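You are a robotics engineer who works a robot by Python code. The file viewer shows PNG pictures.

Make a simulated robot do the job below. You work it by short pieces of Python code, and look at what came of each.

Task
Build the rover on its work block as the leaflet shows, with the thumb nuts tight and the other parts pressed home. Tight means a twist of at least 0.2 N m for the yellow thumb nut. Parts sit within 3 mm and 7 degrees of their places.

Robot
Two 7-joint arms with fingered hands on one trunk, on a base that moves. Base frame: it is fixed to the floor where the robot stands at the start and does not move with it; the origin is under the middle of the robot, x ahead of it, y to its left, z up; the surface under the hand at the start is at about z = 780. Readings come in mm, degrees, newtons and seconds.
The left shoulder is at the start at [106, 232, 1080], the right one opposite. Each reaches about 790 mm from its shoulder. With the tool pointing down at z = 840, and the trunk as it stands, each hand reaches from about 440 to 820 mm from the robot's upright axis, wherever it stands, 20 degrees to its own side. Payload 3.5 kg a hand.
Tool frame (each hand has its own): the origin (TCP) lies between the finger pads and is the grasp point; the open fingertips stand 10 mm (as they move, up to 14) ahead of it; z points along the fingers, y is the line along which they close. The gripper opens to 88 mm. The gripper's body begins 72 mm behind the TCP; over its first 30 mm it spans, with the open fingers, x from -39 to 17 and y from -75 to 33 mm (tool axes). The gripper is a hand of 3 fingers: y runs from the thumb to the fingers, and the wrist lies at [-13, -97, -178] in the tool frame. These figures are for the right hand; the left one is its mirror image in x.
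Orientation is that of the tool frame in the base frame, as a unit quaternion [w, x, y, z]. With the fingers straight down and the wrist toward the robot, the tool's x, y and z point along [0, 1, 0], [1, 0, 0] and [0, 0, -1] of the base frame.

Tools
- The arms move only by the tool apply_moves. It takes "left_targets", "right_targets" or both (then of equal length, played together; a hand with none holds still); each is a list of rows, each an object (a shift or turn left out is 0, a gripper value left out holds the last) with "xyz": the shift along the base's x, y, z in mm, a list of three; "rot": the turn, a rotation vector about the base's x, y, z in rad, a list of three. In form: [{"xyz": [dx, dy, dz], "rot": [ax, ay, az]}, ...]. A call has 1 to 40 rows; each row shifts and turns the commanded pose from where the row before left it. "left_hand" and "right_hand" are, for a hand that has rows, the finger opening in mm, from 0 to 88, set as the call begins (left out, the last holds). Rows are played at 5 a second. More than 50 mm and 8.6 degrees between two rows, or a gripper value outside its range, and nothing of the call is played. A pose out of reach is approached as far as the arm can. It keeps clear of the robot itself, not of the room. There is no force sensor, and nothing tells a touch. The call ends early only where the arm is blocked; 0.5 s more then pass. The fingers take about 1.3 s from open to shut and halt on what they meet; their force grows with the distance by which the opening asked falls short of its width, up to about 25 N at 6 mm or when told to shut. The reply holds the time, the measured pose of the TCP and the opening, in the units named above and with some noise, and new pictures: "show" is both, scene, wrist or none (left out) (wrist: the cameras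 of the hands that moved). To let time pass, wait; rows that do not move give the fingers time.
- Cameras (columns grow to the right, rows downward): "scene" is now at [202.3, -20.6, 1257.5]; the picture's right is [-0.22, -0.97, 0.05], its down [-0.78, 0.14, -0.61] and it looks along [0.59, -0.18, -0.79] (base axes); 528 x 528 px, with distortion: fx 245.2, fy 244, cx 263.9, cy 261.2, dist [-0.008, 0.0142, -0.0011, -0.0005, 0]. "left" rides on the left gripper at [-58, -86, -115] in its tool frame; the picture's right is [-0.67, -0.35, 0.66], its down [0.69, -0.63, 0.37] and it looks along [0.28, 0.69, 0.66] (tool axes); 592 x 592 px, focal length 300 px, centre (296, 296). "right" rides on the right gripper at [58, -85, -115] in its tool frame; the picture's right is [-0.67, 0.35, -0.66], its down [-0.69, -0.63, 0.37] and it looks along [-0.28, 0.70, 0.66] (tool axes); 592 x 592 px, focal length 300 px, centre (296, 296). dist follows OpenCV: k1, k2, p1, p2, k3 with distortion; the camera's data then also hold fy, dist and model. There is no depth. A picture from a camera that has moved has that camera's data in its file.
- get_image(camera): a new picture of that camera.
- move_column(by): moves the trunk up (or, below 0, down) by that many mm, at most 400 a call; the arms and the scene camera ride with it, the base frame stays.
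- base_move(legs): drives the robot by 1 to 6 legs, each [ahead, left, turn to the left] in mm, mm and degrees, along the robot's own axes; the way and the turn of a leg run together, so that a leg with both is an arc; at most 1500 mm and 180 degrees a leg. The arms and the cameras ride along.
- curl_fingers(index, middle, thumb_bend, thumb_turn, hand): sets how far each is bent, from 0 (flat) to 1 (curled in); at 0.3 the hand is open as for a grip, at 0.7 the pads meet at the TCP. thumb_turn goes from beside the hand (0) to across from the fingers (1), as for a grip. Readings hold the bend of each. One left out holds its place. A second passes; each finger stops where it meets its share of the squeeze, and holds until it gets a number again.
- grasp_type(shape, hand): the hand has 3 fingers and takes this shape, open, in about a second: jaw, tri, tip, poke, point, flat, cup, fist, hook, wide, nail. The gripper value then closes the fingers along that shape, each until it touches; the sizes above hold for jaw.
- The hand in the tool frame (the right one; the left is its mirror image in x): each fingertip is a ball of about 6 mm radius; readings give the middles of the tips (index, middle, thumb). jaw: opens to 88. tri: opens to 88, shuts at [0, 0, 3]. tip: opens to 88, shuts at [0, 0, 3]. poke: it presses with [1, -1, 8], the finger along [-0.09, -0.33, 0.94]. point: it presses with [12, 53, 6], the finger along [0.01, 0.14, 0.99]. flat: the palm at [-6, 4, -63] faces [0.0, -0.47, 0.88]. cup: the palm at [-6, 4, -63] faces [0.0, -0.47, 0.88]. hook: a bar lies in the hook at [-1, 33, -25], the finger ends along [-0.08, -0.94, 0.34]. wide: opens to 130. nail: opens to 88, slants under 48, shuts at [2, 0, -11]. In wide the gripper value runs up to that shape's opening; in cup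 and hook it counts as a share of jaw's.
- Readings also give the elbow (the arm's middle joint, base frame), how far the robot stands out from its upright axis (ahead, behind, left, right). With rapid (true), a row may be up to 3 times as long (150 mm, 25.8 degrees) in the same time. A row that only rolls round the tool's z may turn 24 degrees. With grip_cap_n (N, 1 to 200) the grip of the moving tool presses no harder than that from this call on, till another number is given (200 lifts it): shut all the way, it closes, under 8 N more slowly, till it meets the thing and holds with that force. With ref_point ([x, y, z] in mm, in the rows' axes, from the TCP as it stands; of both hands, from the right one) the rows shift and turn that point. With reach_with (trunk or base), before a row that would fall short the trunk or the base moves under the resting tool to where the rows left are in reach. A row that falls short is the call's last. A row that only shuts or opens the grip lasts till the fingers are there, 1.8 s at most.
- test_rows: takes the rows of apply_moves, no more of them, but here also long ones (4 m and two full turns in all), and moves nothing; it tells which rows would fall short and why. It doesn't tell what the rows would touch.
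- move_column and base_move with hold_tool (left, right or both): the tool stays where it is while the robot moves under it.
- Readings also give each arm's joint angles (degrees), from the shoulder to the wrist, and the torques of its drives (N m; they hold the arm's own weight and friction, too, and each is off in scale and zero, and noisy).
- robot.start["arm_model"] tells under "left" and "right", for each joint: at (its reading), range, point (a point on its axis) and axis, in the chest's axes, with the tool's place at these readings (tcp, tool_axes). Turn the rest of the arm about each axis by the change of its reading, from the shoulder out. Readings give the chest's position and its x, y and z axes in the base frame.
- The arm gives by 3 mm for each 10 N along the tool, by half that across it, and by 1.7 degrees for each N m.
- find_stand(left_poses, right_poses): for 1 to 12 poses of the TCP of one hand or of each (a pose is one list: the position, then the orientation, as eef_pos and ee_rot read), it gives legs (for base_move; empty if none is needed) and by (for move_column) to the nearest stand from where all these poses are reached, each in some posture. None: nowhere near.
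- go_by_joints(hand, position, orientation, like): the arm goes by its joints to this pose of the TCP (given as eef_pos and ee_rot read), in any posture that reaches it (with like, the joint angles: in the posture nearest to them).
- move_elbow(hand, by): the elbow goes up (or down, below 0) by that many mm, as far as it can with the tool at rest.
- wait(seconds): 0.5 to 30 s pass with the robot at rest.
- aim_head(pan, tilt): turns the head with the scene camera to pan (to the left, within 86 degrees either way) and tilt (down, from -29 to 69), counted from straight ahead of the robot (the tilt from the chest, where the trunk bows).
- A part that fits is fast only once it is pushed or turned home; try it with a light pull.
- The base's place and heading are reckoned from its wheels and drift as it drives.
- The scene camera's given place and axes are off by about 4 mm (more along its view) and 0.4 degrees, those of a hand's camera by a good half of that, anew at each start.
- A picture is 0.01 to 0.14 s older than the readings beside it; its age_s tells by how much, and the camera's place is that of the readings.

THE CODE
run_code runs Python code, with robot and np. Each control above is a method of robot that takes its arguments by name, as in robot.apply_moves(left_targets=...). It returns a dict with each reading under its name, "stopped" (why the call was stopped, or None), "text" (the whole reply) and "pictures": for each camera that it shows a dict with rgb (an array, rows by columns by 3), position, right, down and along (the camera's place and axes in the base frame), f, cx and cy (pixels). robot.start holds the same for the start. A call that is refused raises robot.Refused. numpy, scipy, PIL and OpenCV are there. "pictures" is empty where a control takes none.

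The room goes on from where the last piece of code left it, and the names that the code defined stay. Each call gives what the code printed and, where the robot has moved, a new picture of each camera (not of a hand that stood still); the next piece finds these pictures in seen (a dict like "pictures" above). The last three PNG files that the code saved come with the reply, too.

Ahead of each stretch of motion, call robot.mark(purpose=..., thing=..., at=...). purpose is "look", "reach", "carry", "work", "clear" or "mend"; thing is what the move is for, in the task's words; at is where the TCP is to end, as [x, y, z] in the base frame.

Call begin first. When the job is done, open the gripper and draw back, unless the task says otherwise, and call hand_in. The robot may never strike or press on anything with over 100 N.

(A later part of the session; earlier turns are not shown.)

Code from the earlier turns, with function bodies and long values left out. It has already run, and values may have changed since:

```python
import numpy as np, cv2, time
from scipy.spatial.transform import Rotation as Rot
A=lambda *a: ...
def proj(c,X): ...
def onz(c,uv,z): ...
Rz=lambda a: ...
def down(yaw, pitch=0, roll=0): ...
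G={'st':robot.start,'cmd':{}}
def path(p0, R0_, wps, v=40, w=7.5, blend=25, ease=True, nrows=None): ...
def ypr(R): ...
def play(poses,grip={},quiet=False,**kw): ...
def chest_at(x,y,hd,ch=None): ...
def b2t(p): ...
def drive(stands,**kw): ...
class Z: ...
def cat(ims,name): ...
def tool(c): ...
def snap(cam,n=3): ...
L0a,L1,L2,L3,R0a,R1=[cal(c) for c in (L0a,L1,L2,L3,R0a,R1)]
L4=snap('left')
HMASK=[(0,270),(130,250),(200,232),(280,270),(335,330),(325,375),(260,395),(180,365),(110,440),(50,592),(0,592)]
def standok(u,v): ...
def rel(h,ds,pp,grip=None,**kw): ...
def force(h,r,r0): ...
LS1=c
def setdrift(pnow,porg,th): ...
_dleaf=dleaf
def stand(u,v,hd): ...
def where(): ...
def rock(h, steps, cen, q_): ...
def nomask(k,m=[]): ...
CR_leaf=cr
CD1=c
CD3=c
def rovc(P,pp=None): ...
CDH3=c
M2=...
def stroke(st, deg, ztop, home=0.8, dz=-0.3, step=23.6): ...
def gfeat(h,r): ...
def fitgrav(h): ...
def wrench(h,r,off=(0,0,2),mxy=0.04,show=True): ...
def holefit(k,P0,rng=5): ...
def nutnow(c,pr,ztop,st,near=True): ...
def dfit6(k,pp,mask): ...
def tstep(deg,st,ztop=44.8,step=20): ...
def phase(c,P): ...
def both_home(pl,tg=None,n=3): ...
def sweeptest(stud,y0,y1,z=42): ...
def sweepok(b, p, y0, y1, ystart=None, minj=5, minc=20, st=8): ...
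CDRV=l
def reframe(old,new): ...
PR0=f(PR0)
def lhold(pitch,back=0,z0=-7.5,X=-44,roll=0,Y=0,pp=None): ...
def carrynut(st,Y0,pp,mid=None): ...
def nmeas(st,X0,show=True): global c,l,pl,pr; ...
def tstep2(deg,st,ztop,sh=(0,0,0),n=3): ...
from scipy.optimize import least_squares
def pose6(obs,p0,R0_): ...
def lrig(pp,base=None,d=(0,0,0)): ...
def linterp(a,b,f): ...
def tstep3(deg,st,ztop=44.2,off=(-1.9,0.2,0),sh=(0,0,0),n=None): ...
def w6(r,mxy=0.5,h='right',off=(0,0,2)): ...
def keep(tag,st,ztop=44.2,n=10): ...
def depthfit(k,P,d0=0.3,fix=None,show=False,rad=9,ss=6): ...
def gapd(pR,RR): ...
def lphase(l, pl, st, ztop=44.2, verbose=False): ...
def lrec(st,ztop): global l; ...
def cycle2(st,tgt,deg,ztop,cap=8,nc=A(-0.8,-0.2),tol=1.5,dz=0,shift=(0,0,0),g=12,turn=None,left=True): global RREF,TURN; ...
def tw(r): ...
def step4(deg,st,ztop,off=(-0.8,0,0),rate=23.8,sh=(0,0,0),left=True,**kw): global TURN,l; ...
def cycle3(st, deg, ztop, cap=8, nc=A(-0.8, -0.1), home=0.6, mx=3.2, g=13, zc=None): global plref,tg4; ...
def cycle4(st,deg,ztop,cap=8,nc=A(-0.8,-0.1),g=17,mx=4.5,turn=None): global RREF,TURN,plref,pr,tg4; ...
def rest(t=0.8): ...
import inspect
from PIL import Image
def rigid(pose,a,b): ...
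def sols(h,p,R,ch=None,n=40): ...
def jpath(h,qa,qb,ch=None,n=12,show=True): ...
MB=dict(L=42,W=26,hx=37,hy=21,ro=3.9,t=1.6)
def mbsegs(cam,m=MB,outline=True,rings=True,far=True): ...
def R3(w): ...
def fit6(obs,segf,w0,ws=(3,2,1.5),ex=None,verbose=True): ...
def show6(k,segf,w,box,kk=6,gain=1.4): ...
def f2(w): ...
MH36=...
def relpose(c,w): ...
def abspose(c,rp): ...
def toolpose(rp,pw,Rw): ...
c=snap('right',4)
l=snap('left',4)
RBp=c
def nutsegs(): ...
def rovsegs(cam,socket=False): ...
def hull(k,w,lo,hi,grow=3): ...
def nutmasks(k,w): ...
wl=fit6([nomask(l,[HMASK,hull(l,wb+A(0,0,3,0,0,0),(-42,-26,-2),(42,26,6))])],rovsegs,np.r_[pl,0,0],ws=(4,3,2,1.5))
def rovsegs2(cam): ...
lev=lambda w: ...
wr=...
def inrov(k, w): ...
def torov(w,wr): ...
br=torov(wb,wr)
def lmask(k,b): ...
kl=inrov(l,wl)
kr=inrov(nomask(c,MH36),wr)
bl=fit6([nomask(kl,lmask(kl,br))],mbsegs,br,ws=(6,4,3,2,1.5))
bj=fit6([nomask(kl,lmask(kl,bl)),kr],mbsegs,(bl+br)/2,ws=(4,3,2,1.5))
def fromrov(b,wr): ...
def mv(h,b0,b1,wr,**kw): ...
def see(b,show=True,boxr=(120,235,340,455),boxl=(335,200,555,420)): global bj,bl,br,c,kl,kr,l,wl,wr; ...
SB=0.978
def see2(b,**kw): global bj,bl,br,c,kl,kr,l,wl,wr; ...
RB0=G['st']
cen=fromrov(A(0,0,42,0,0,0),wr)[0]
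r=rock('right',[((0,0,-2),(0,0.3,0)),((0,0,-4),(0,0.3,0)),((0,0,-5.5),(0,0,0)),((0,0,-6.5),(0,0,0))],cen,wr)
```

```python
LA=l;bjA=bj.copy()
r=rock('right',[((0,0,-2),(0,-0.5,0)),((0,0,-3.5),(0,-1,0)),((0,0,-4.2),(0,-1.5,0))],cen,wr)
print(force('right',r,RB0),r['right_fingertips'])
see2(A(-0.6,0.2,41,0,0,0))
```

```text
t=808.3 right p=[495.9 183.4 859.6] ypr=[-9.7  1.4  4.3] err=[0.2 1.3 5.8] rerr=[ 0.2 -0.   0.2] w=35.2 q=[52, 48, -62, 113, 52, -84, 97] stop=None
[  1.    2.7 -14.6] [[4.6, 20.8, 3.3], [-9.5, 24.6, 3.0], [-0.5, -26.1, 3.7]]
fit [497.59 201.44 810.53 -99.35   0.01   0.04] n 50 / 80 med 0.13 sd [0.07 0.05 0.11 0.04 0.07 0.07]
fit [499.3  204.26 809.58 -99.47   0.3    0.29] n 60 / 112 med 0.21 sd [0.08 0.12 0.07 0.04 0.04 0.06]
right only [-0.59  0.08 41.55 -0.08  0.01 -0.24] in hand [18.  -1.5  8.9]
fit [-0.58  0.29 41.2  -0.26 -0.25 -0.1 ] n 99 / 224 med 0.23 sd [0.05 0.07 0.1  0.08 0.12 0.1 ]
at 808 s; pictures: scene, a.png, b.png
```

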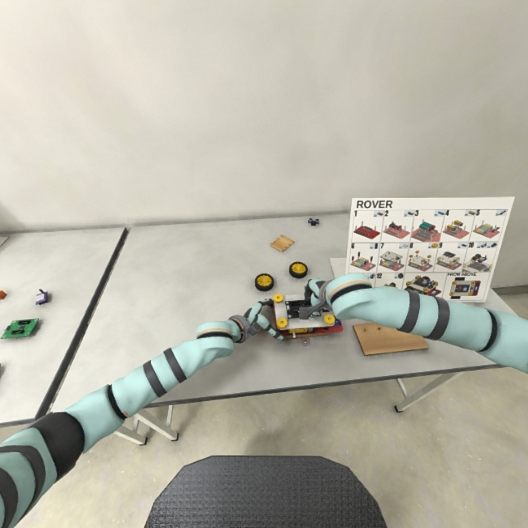

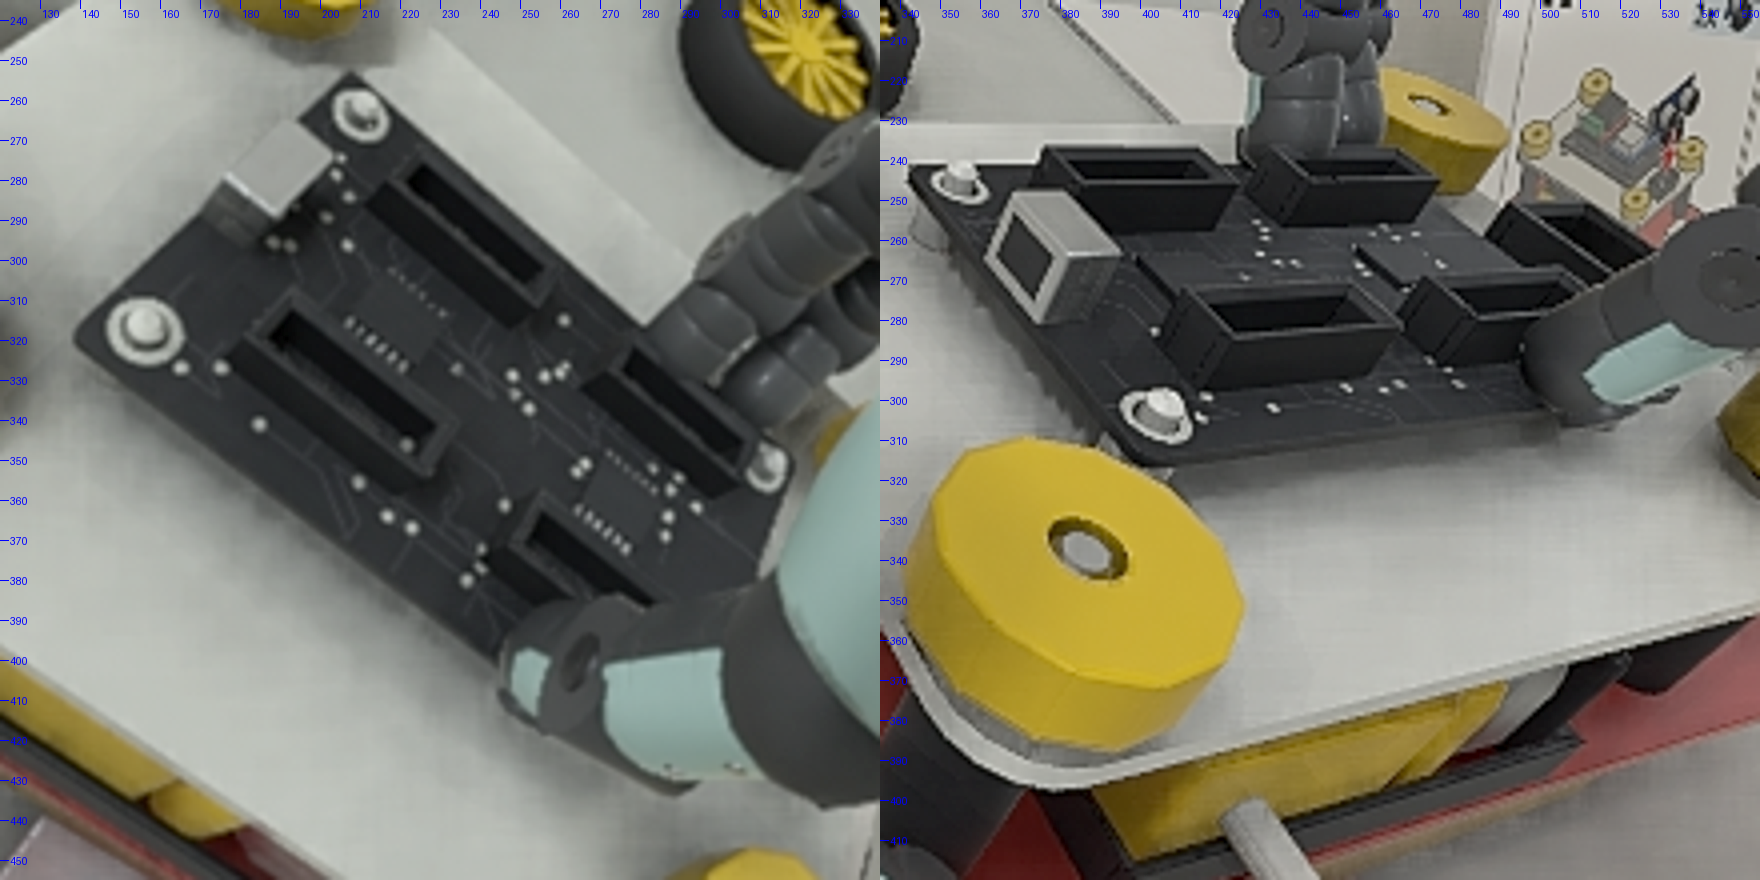

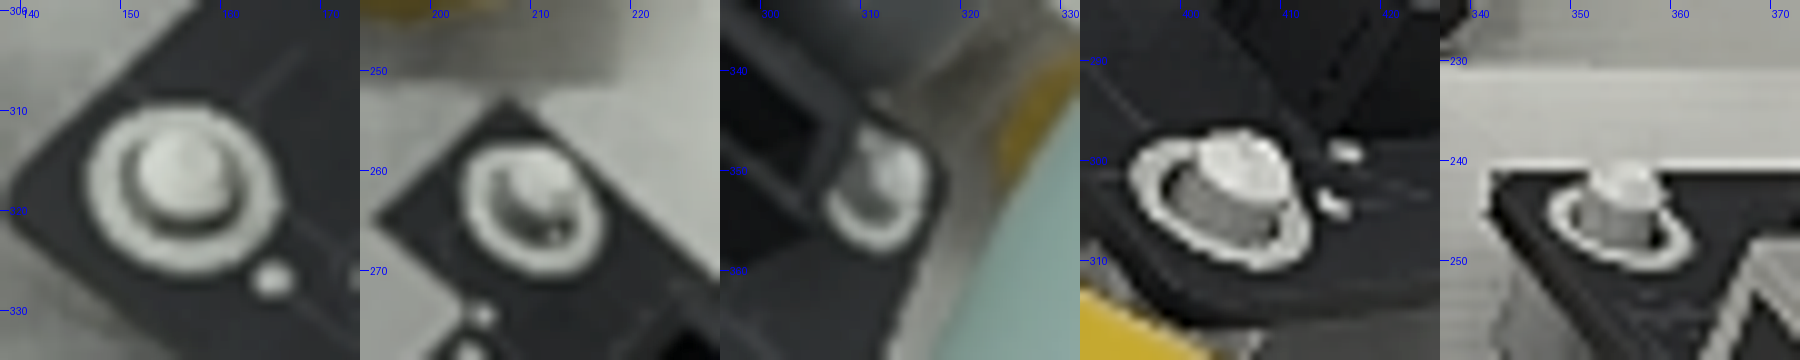

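```python
r=rock('right',[((0,0,4),(0,0.5,0)),((0,0,8),(0,1.2,0)),((0,0,10),(0,1.5,0))],cen,wr)
print(force('right',r,RB0),r['right_fingertips'])
see2(A(-0.6,0.2,41,0,0,0))
```

```text
t=809.2 right p=[494.1 183.2 860.5] ypr=[-9.9  1.2  5.7] err=[-1.6  1.3 -2.8] rerr=[0.1 0.2 0. ] w=34.5 q=[52, 49, -61, 114, 52, -83, 97] stop=None
[-0.5 -0.8  5. ] [[4.8, 21.5, 2.7], [-9.5, 26.7, 2.4], [0.1, -25.3, 2.6]]
fit [496.59 201.74 810.09 -99.64   0.01   0.04] n 52 / 80 med 0.11 sd [0.06 0.05 0.11 0.04 0.07 0.07]
fit [499.2  204.3  810.   -99.6   -0.     0.23] n 59 / 112 med 0.2 sd [0.09 0.12 0.08 0.05 0.05 0.07]
right only [-0.63  0.25 41.43 -0.19 -0.38  0.08] in hand [18.3 -0.7 10.8]
fit [-0.6   0.31 41.32 -0.24 -0.48 -0.01] n 104 / 224 med 0.21 sd [0.05 0.06 0.09 0.08 0.11 0.1 ]
at 809 s; pictures: scene, a.png, b.png
```

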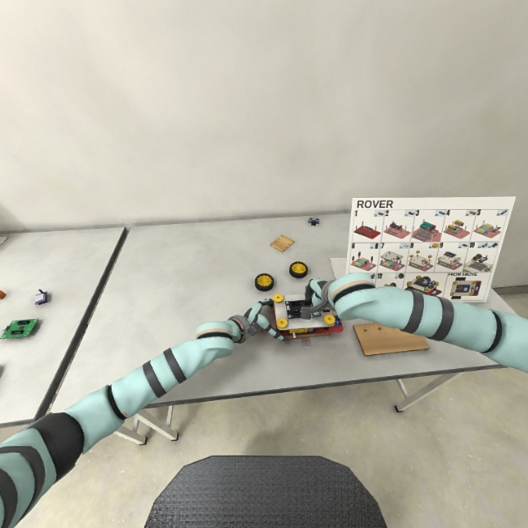

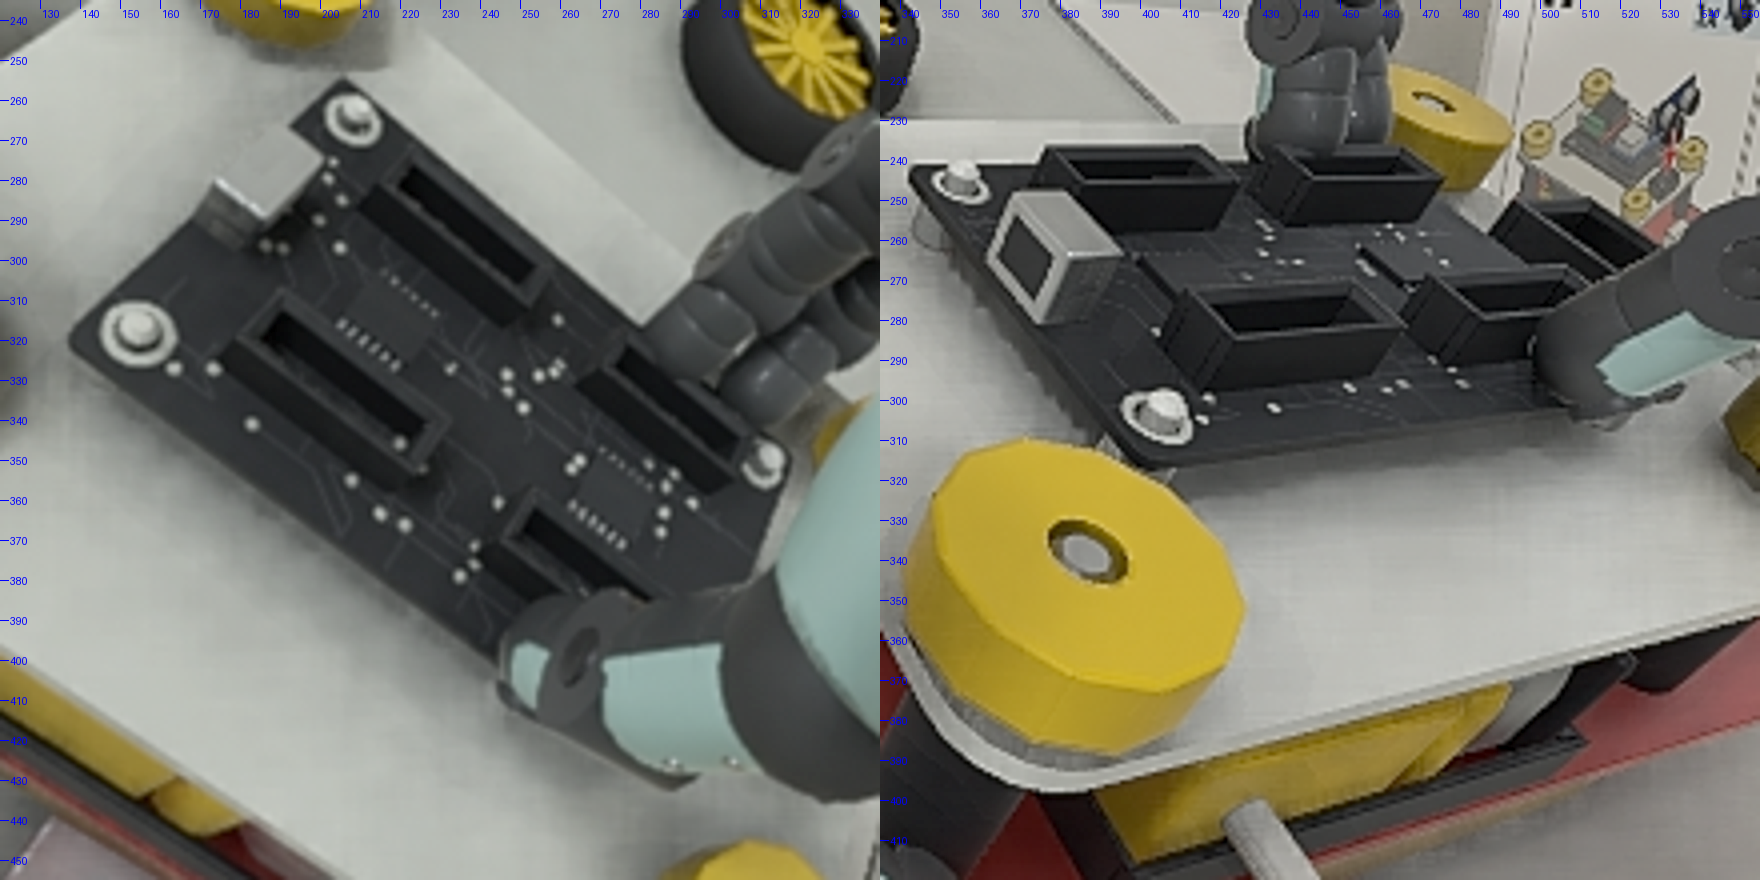

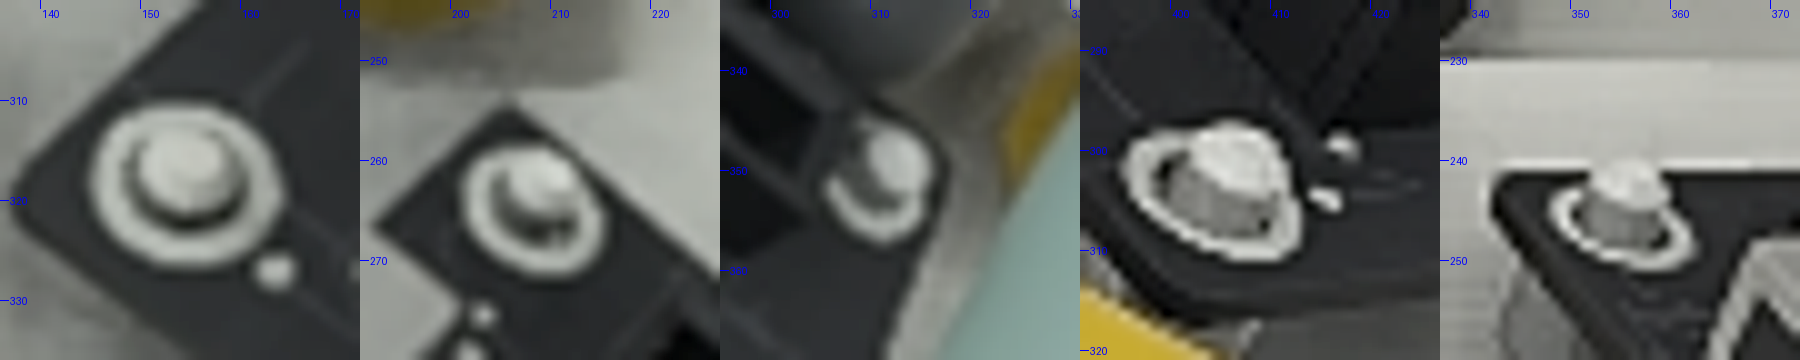

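```python
pc,Rc=G['cmd']['right'];Rl=down(-9.5)
robot.mark(purpose='clear',thing='main board',at=list(map(float,(pc+A(-10,-20,60)).round(0))))
ps=[(pc+A(0,0,-2),Rc)]*3+path(pc+A(0,0,-2),Rc,[(pc+A(0,0,20),Rc),(pc+A(-5,-15,55),Rl)],v=20,w=5)
r=play({'right':ps},{'right':50})
CMB=snap('right',5);LMB=snap('left',5)
for n in ['CD0','CD1','CD2','CD3','CDH','CDH2','CDH3','CSP','cP','cQ','cB','cS','cS2','cR2','cL2','cL','LS1','LS2']:
    k=globals()[n];print(n,k['position'].round(),k['st']['robot x, y, heading'] if 'st' in k else None)
```

```text
t=811.3 right p=[489.9 168.5 917.7] ypr=[-9.8  0.2  0.2] err=[-0.8  1.5 -0.5] rerr=[ 0.2 -0.2 -0.3] w=50.4 q=[59, 52, -59, 118, 65, -95, 100] stop=None
CD0 [ 462. -373. 1200.] [141.8, -733.2, 73.8]
CD1 [ 749. -238.  978.] [141.8, -733.2, 73.8]
CD2 [ 749. -237.  927.] [141.8, -733.2, 73.8]
CD3 [ 751. -238.  916.] [141.8, -733.2, 73.8]
CDH [ 732. -244.  936.] [141.8, -733.2, 73.8]
CDH2 [ 732. -243. 1043.] [141.8, -733.2, 73.8]
CDH3 [ 672. -316. 1205.] [141.8, -733.2, 73.8]
CSP [339. -46. 948.] [-55.9, 244.7, 1.8]
cP [408.  38. 948.] [-55.9, 244.7, 1.8]
cQ [408.  38. 949.] [-55.9, 244.7, 1.8]
cB [400.  40. 947.] [-55.9, 244.7, 1.8]
cS [ 145.  250. 1256.] [-55.9, 244.7, 1.8]
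cS2 [ 146.  251. 1256.] [-55.9, 244.7, 1.8]
cR2 [466. 138. 996.] [-55.9, 244.7, 1.8]
cL2 [ 302.  477. 1210.] [-55.9, 244.7, 1.8]
cL [ 302.  475. 1211.] [-55.9, 244.7, 1.8]
LS1 [ 656. -552.  953.] [22.9, -785.2, 45.9]
LS2 [400.  40. 975.] [-55.9, 244.7, 1.8]
at 811 s; pictures: scene, right
```

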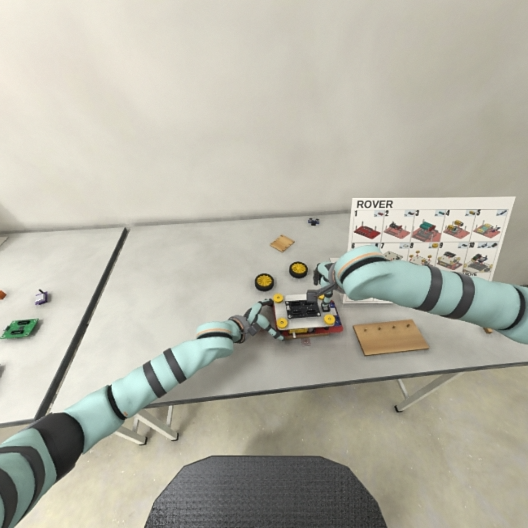

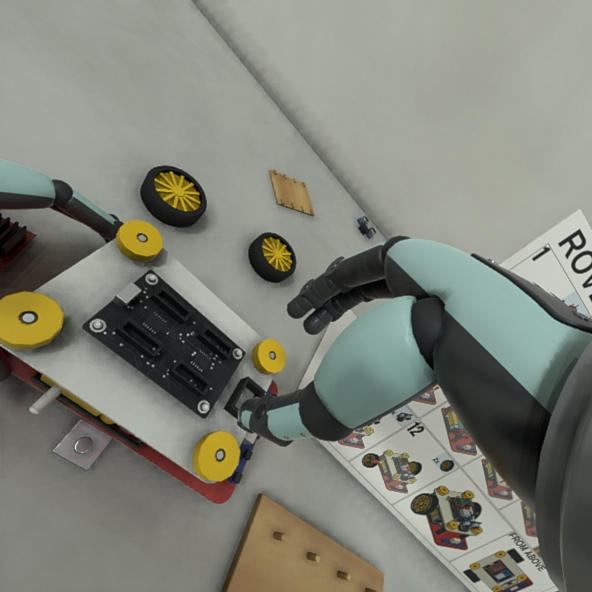

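```python
P=holefit(CMB,wr[:3]+R3(wr)@A(58,36.5,44.2))
try:
    _M2=M2;ph=phase(CMB,P);print('phase in rover',(ph[0]+ypr(tool(CMB)[1])[0]-wr[3])%30,ph)
except Exception as e: print(e)
ims=[Image.fromarray(globals()[n]['rgb'].astype(np.uint8)) for n in ['CD0','CD1','LS1']];cat(ims,'a.png')
ims=[Image.fromarray(globals()[n]['rgb'].astype(np.uint8)) for n in ['CDH2','CDH3','CD3']];cat(ims,'b.png')
for n in [k for k,v in globals().items() if isinstance(v,dict) and 'rgb' in v and 'position' in v]:
    k=globals()[n]
    for nm,X in (('mcu',A(762,-535,790)),('us',A(875,-135,790))):
        d=np.linalg.norm(k['position']-X)
        if d<420 and (X-k['position'])@k['along']>0.5*d: print(n,nm,round(d),proj(k,X).round())
```

```text
phase in rover 8.871713321262348 (9.0, np.float64(0.06), np.float64(0.17))
L2 us 304 [286. 342.]
L3 us 242 [221. 413.]
L4 us 225 [192. 414.]
L5 us 224 [192. 412.]
L6 us 240 [229. 407.]
L7 us 313 [295. 360.]
cc mcu 323 [487. 611.]
cc us 205 [-5. 43.]
C1 us 370 [270. 208.]
C2 us 339 [266. 175.]
C3 us 349 [274. 186.]
C8 us 324 [285. 209.]
C9 us 318 [289. 204.]
Q1 us 385 [497. 264.]
Q2 us 357 [541. 243.]
Q3 us 380 [518. 271.]
LS1 mcu 195 [201. 630.]
CD1 mcu 352 [405. 583.]
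CD1 us 249 [ -4. 146.]
CD2 mcu 329 [471. 602.]
CD2 us 213 [ 2. 70.]
CD3 mcu 323 [487. 611.]
CD3 us 205 [-5. 43.]
CDH mcu 327 [453. 578.]
CDH us 231 [29. 68.]
CDH2 mcu 388 [343. 551.]
CDH2 us 310 [ 18. 195.]
at 811 s; pictures: a.png, b.png
```

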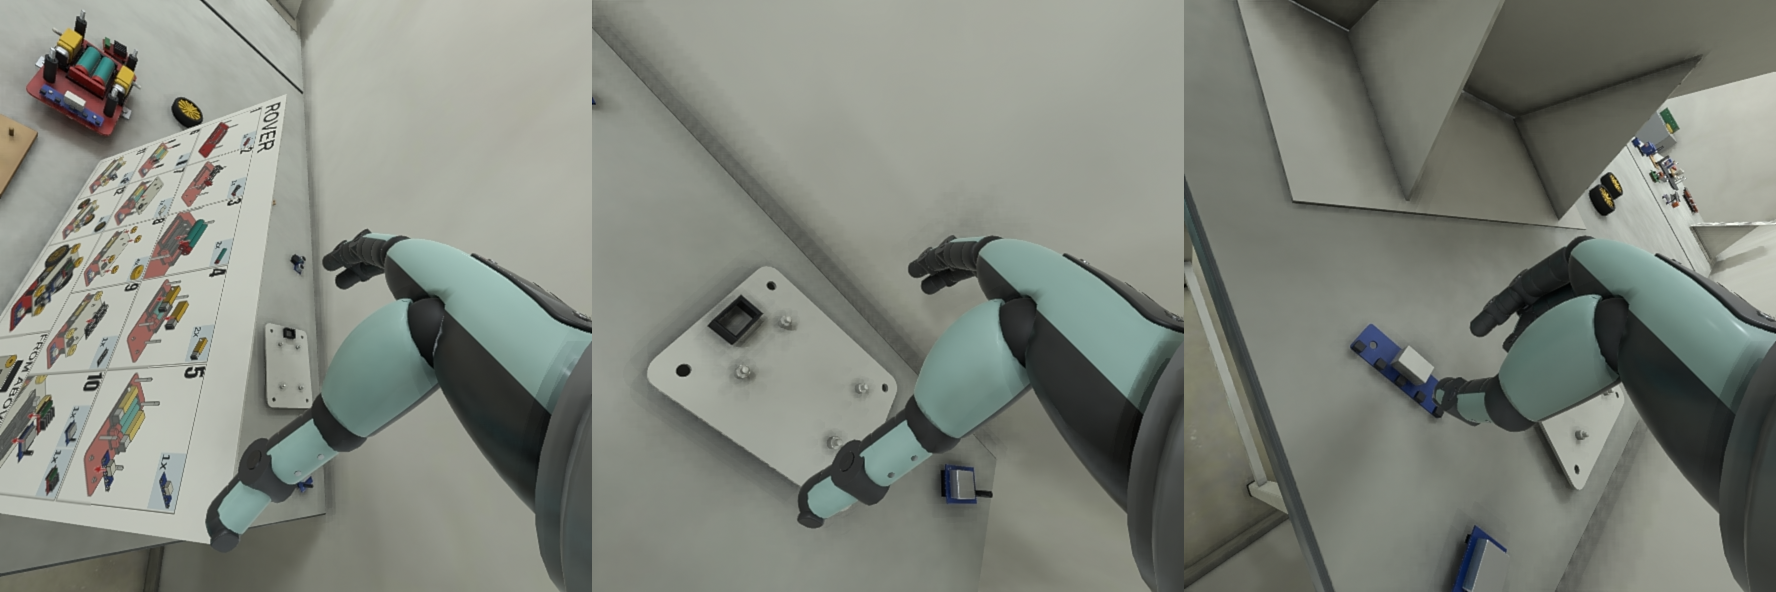

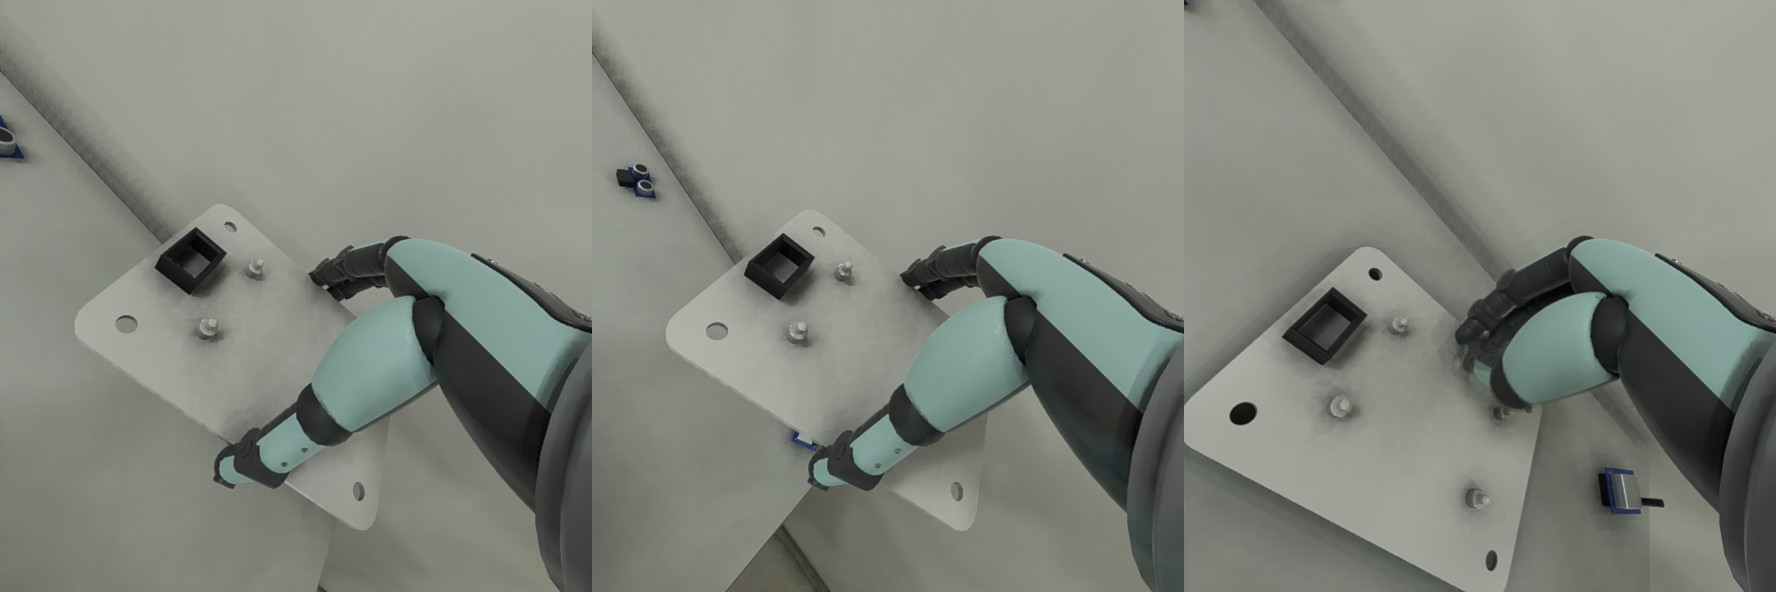

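```python
ims=[]
for n in ['L3','L4','L6','C2','C9']:
    k=globals()[n];u=proj(k,A(875,-135,790));box=(int(u[0])-42,int(u[1])-42,int(u[0])+42,int(u[1])+42);ims.append(Z(k,box,7 if n[0]=='L' else 5,1.4).im);print(n,k['position'].round(),k['st']['robot x, y, heading'] if 'st' in k else None)
cat(ims[:3],'a.png');
cat([Z(CDH3,(15,150,75,210),9,1.4).im,Z(CD1,(335,450,410,520),8,1.4).im,Z(CD3,(405,455,490,525),8,1.4).im],'b.png')
cat([Z(CR_leaf,(290,415,335,465),12,1.4).im,Z(LS1,(255,515,340,592),8,1.4).im,Z(CDRV,(200,465,300,565),6,1.5).im],'c.png')
```

```text
L3 [694. -56. 930.] [50.4, 170.5, -56.9]
L4 [696. -60. 904.] [50.4, 170.5, -56.9]
L6 [701. -54. 933.] [50.4, 170.5, -56.9]
C2 [700. 119. 931.] [127.9, 453.6, -53.7]
C9 [720.  91. 952.] [127.9, 453.6, -53.7]
at 811 s; pictures: a.png, b.png, c.png
```

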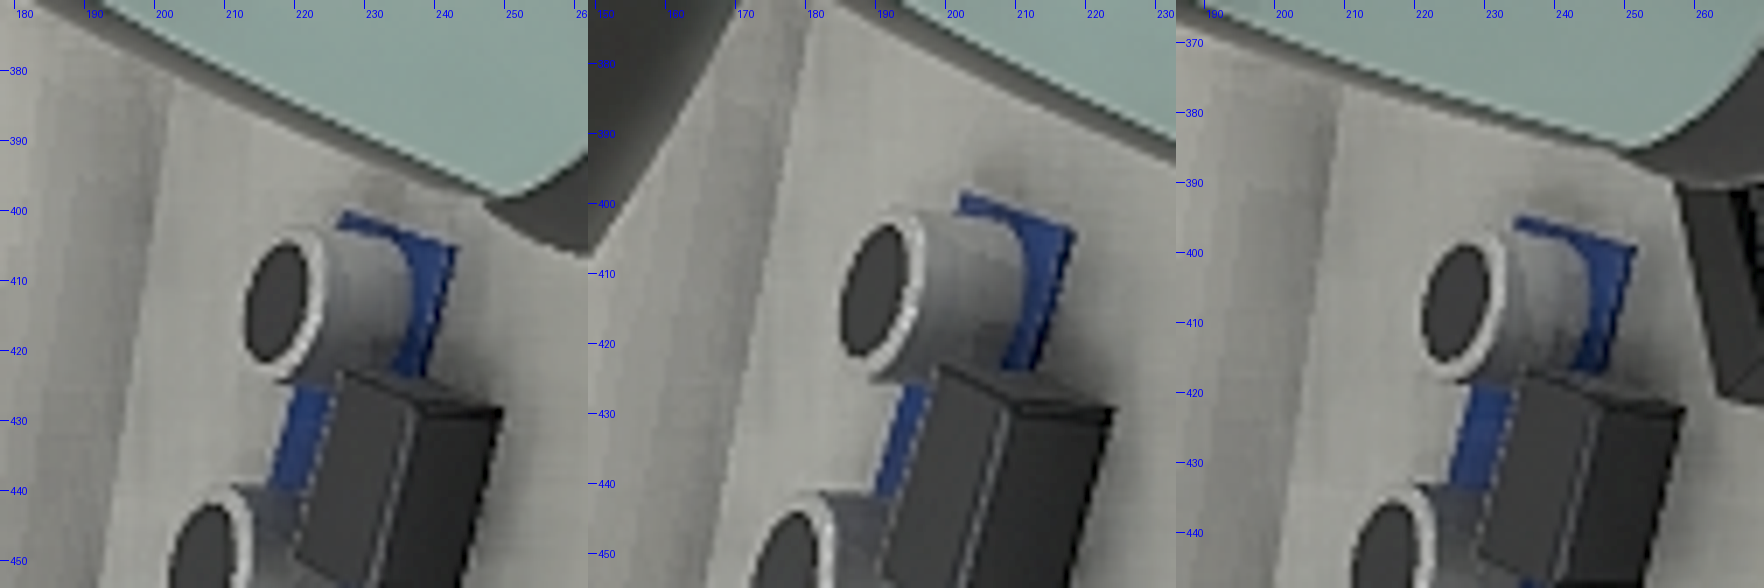

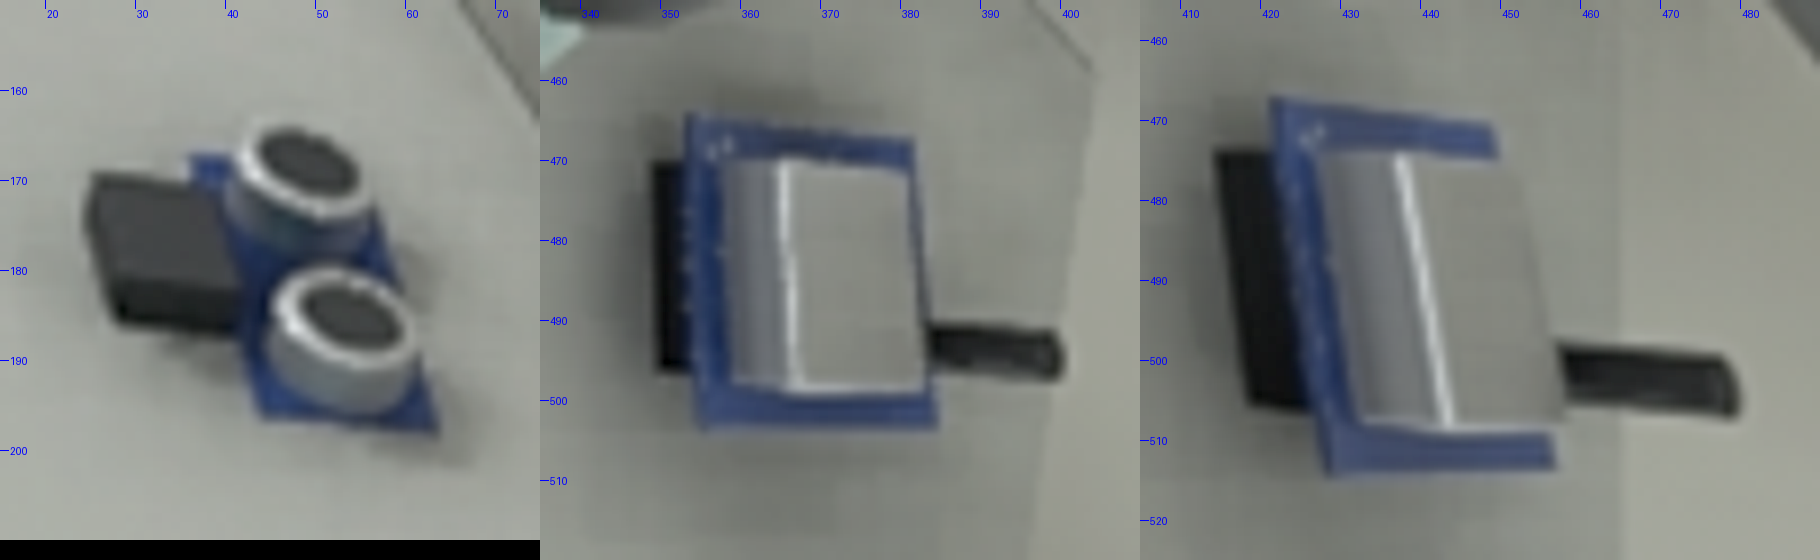

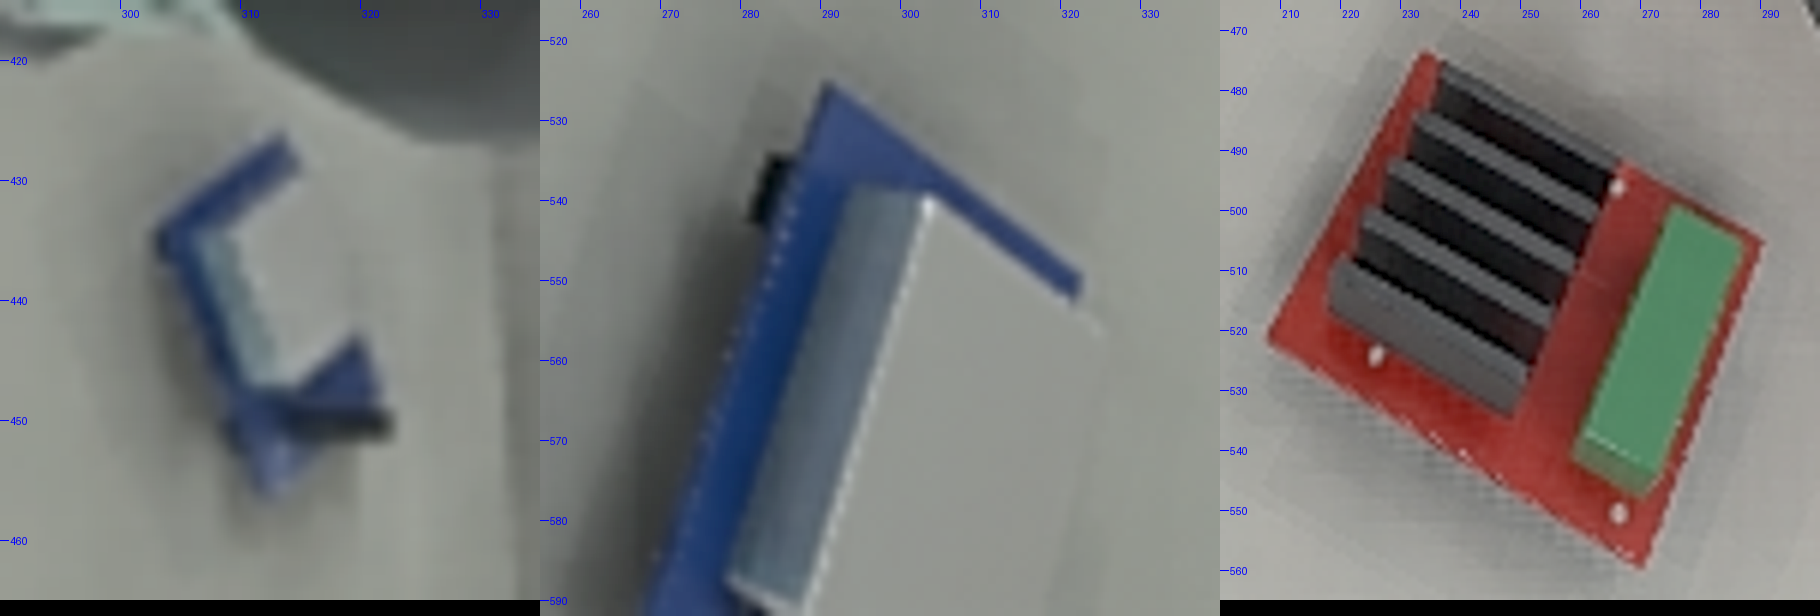

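```python
def mcupts(v):
    a,b,zb,cx,cy0,cy1,zc,ax,ay,za=v
    return {'p0':(-10,-16.5,0),'p1':(10,-16.5,0),'b0':(-a,-b,zb),'b1':(a,-b,zb),'b2':(-a,b,zb),'b3':(a,b,zb),'c0':(-cx,cy0,zb),'c1':(cx,cy0,zb),'t0':(-cx,cy0,zc),'t1':(cx,cy0,zc),'t2':(-cx,cy1,zc),'t3':(cx,cy1,zc),'an':(ax,ay,za)}
obs=[(CD1,{'p0':(348.8,470.3),'p1':(349.5,496.5),'b0':(354,464.3),'b1':(355.2,503.6),'b2':(381.5,467.3),'b3':(384.5,503.5),'c0':(357.6,469.5),'c1':(358.5,497.5),'t0':(365.3,470),'t1':(366.5,499),'t2':(380.8,471.5),'t3':(383.3,499),'an':(399,494.3)}),
(CD3,{'p0':(414.3,473.8),'p1':(418.8,505.6),'b0':(422.3,467.2),'b1':(429.5,514.3),'b2':(448.7,470.4),'b3':(457,513.5),'c0':(426.8,473.3),'c1':(432,507.2),'t0':(437.5,474.2),'t1':(443.5,508.8),'t2':(451.5,475.5),'t3':(458.3,508),'an':(478.7,503.3)}),
(LS1,{'b0':(291,525.3),'b1':(322.5,549.5),'c0':(293.8,538),'t0':(303.6,540),'t1':(325.5,556.5),'t2':(287.5,591.5)}),
(CR_leaf,{'b1':(303.3,434),'b0':(313.3,426),'b3':(313,456.7),'b2':(321.7,449.3),'t1':(309,434),'t3':(314,447.2),'c1':(306.3,434.6),'an':(322,450.3)})]
def f(x):
    o=[];P=mcupts(x[:10])
    for i,(k,U) in enumerate(obs):
        w=x[10+3*i:13+3*i]
        for n,u in U.items(): o.append(proj(k,A(w[0],w[1],780.5)+Rz(w[2])@A(P[n]))-A(u))
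    return np.concatenate(o)
x0=[14.5,20.5,7.6,10,-16,4,16,6,14,28]
for k,U in obs: q=onz(k,U['b0'],788);x0+=[q[0]-14,q[1]-20,180]
s_=least_squares(f,x0,loss='soft_l1');print(s_.x.round(1),np.abs(s_.fun).max().round(1),np.sqrt(np.mean(s_.fun**2)).round(2))
for i,(k,U) in enumerate(obs): print(i,k['st']['robot x, y, heading'])
print(s_.fun.round(1))
```

```text
[  13.7   20.     9.1    9.8  -15.9    6.3   17.2    6.1   13.    29.   816.6 -480.3  195.5  817.4 -481.   195.9  790.1 -497.2  238.   818.5 -477.5
  195.3] 63.5 9.45
0 [141.8, -733.2, 73.8]
1 [141.8, -733.2, 73.8]
2 [22.9, -785.2, 45.9]
3 [105.5, -774.5, 73.6]
[ -0.2  -0.7   0.1   0.5  -0.1   0.2   0.5  -0.3   0.2   0.3   0.3  -0.1  -0.4   0.5   0.1   0.   -0.4   0.2   0.1  -0.7  -0.1   0.3  -0.3  -0.4
   0.2   0.2   0.1  -0.6   0.1   0.6   0.3   0.1   0.1   0.    0.1   0.1  -0.2  -0.3  -0.3   0.6  -0.4  -0.   -0.1  -0.   -0.3  -0.4   0.7   0.2
   0.1   0.   -0.1  -0.1   6.8   1.1 -63.5  -1.5   0.3  -0.3   0.    0.1 -49.9   0.7  24.   -0.3   0.3  -0.6   0.3   0.   -0.8   0.3   0.3  -0.7
   0.2   0.4   0.1   0.4  -0.4   0.1  -0.1  -0.1]
at 811 s; pictures: none, as the robot has not moved
```

```python
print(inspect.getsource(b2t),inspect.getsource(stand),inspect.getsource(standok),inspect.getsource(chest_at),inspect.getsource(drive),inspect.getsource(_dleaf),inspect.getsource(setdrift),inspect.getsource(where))
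for nm,X in (('mcu',(762,-535,790)),('us',(875,-135,790)),('rover',(480,128,811)),('w1',(650,175,790)),('w2',(658,50,790)),('easel',(500,-23,780)),('easel',(343,-420,780))): print(nm,b2t(A(X)).round())
box=(165,390,240,490);z=Z(L4,box,11,1.4)
box2=(195,390,270,490);z2=Z(L3,box2,11,1.4);cat([z.im,z2.im],'a.png')
Z(CDRV,(200,465,300,565),11,1.5).save('b.png')
ims=[]
for k in (CMB,RBp,LMB,LA):
    u=proj(k,rovc((-120,5,-12),PR0));box=(max(0,int(u[0])-45),int(u[1])-45,max(0,int(u[0])-45)+90,int(u[1])+45);ims.append(Z(k,box,5,1.7).im)
cat(ims,'c.png')
```

```text
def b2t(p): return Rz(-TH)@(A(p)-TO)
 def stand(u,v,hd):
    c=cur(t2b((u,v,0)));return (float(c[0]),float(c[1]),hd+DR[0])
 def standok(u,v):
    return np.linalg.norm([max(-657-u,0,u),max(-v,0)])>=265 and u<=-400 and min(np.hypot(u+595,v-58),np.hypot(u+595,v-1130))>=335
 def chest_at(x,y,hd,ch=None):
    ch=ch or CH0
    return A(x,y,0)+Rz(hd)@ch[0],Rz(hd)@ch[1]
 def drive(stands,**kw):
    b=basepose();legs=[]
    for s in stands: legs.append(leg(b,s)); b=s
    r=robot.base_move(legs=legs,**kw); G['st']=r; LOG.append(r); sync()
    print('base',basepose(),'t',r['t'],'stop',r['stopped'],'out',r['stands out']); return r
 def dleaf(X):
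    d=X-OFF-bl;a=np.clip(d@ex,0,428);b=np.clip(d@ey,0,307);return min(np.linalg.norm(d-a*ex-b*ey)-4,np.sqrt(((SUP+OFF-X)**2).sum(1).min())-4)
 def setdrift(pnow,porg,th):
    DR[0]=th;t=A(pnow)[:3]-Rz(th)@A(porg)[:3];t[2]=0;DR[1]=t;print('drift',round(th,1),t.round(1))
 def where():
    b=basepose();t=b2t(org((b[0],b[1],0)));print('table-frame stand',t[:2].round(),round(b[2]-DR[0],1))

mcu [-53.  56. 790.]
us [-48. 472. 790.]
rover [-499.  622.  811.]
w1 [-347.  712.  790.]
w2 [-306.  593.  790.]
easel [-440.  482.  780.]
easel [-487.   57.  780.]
at 811 s; pictures: a.png, b.png, c.png
```

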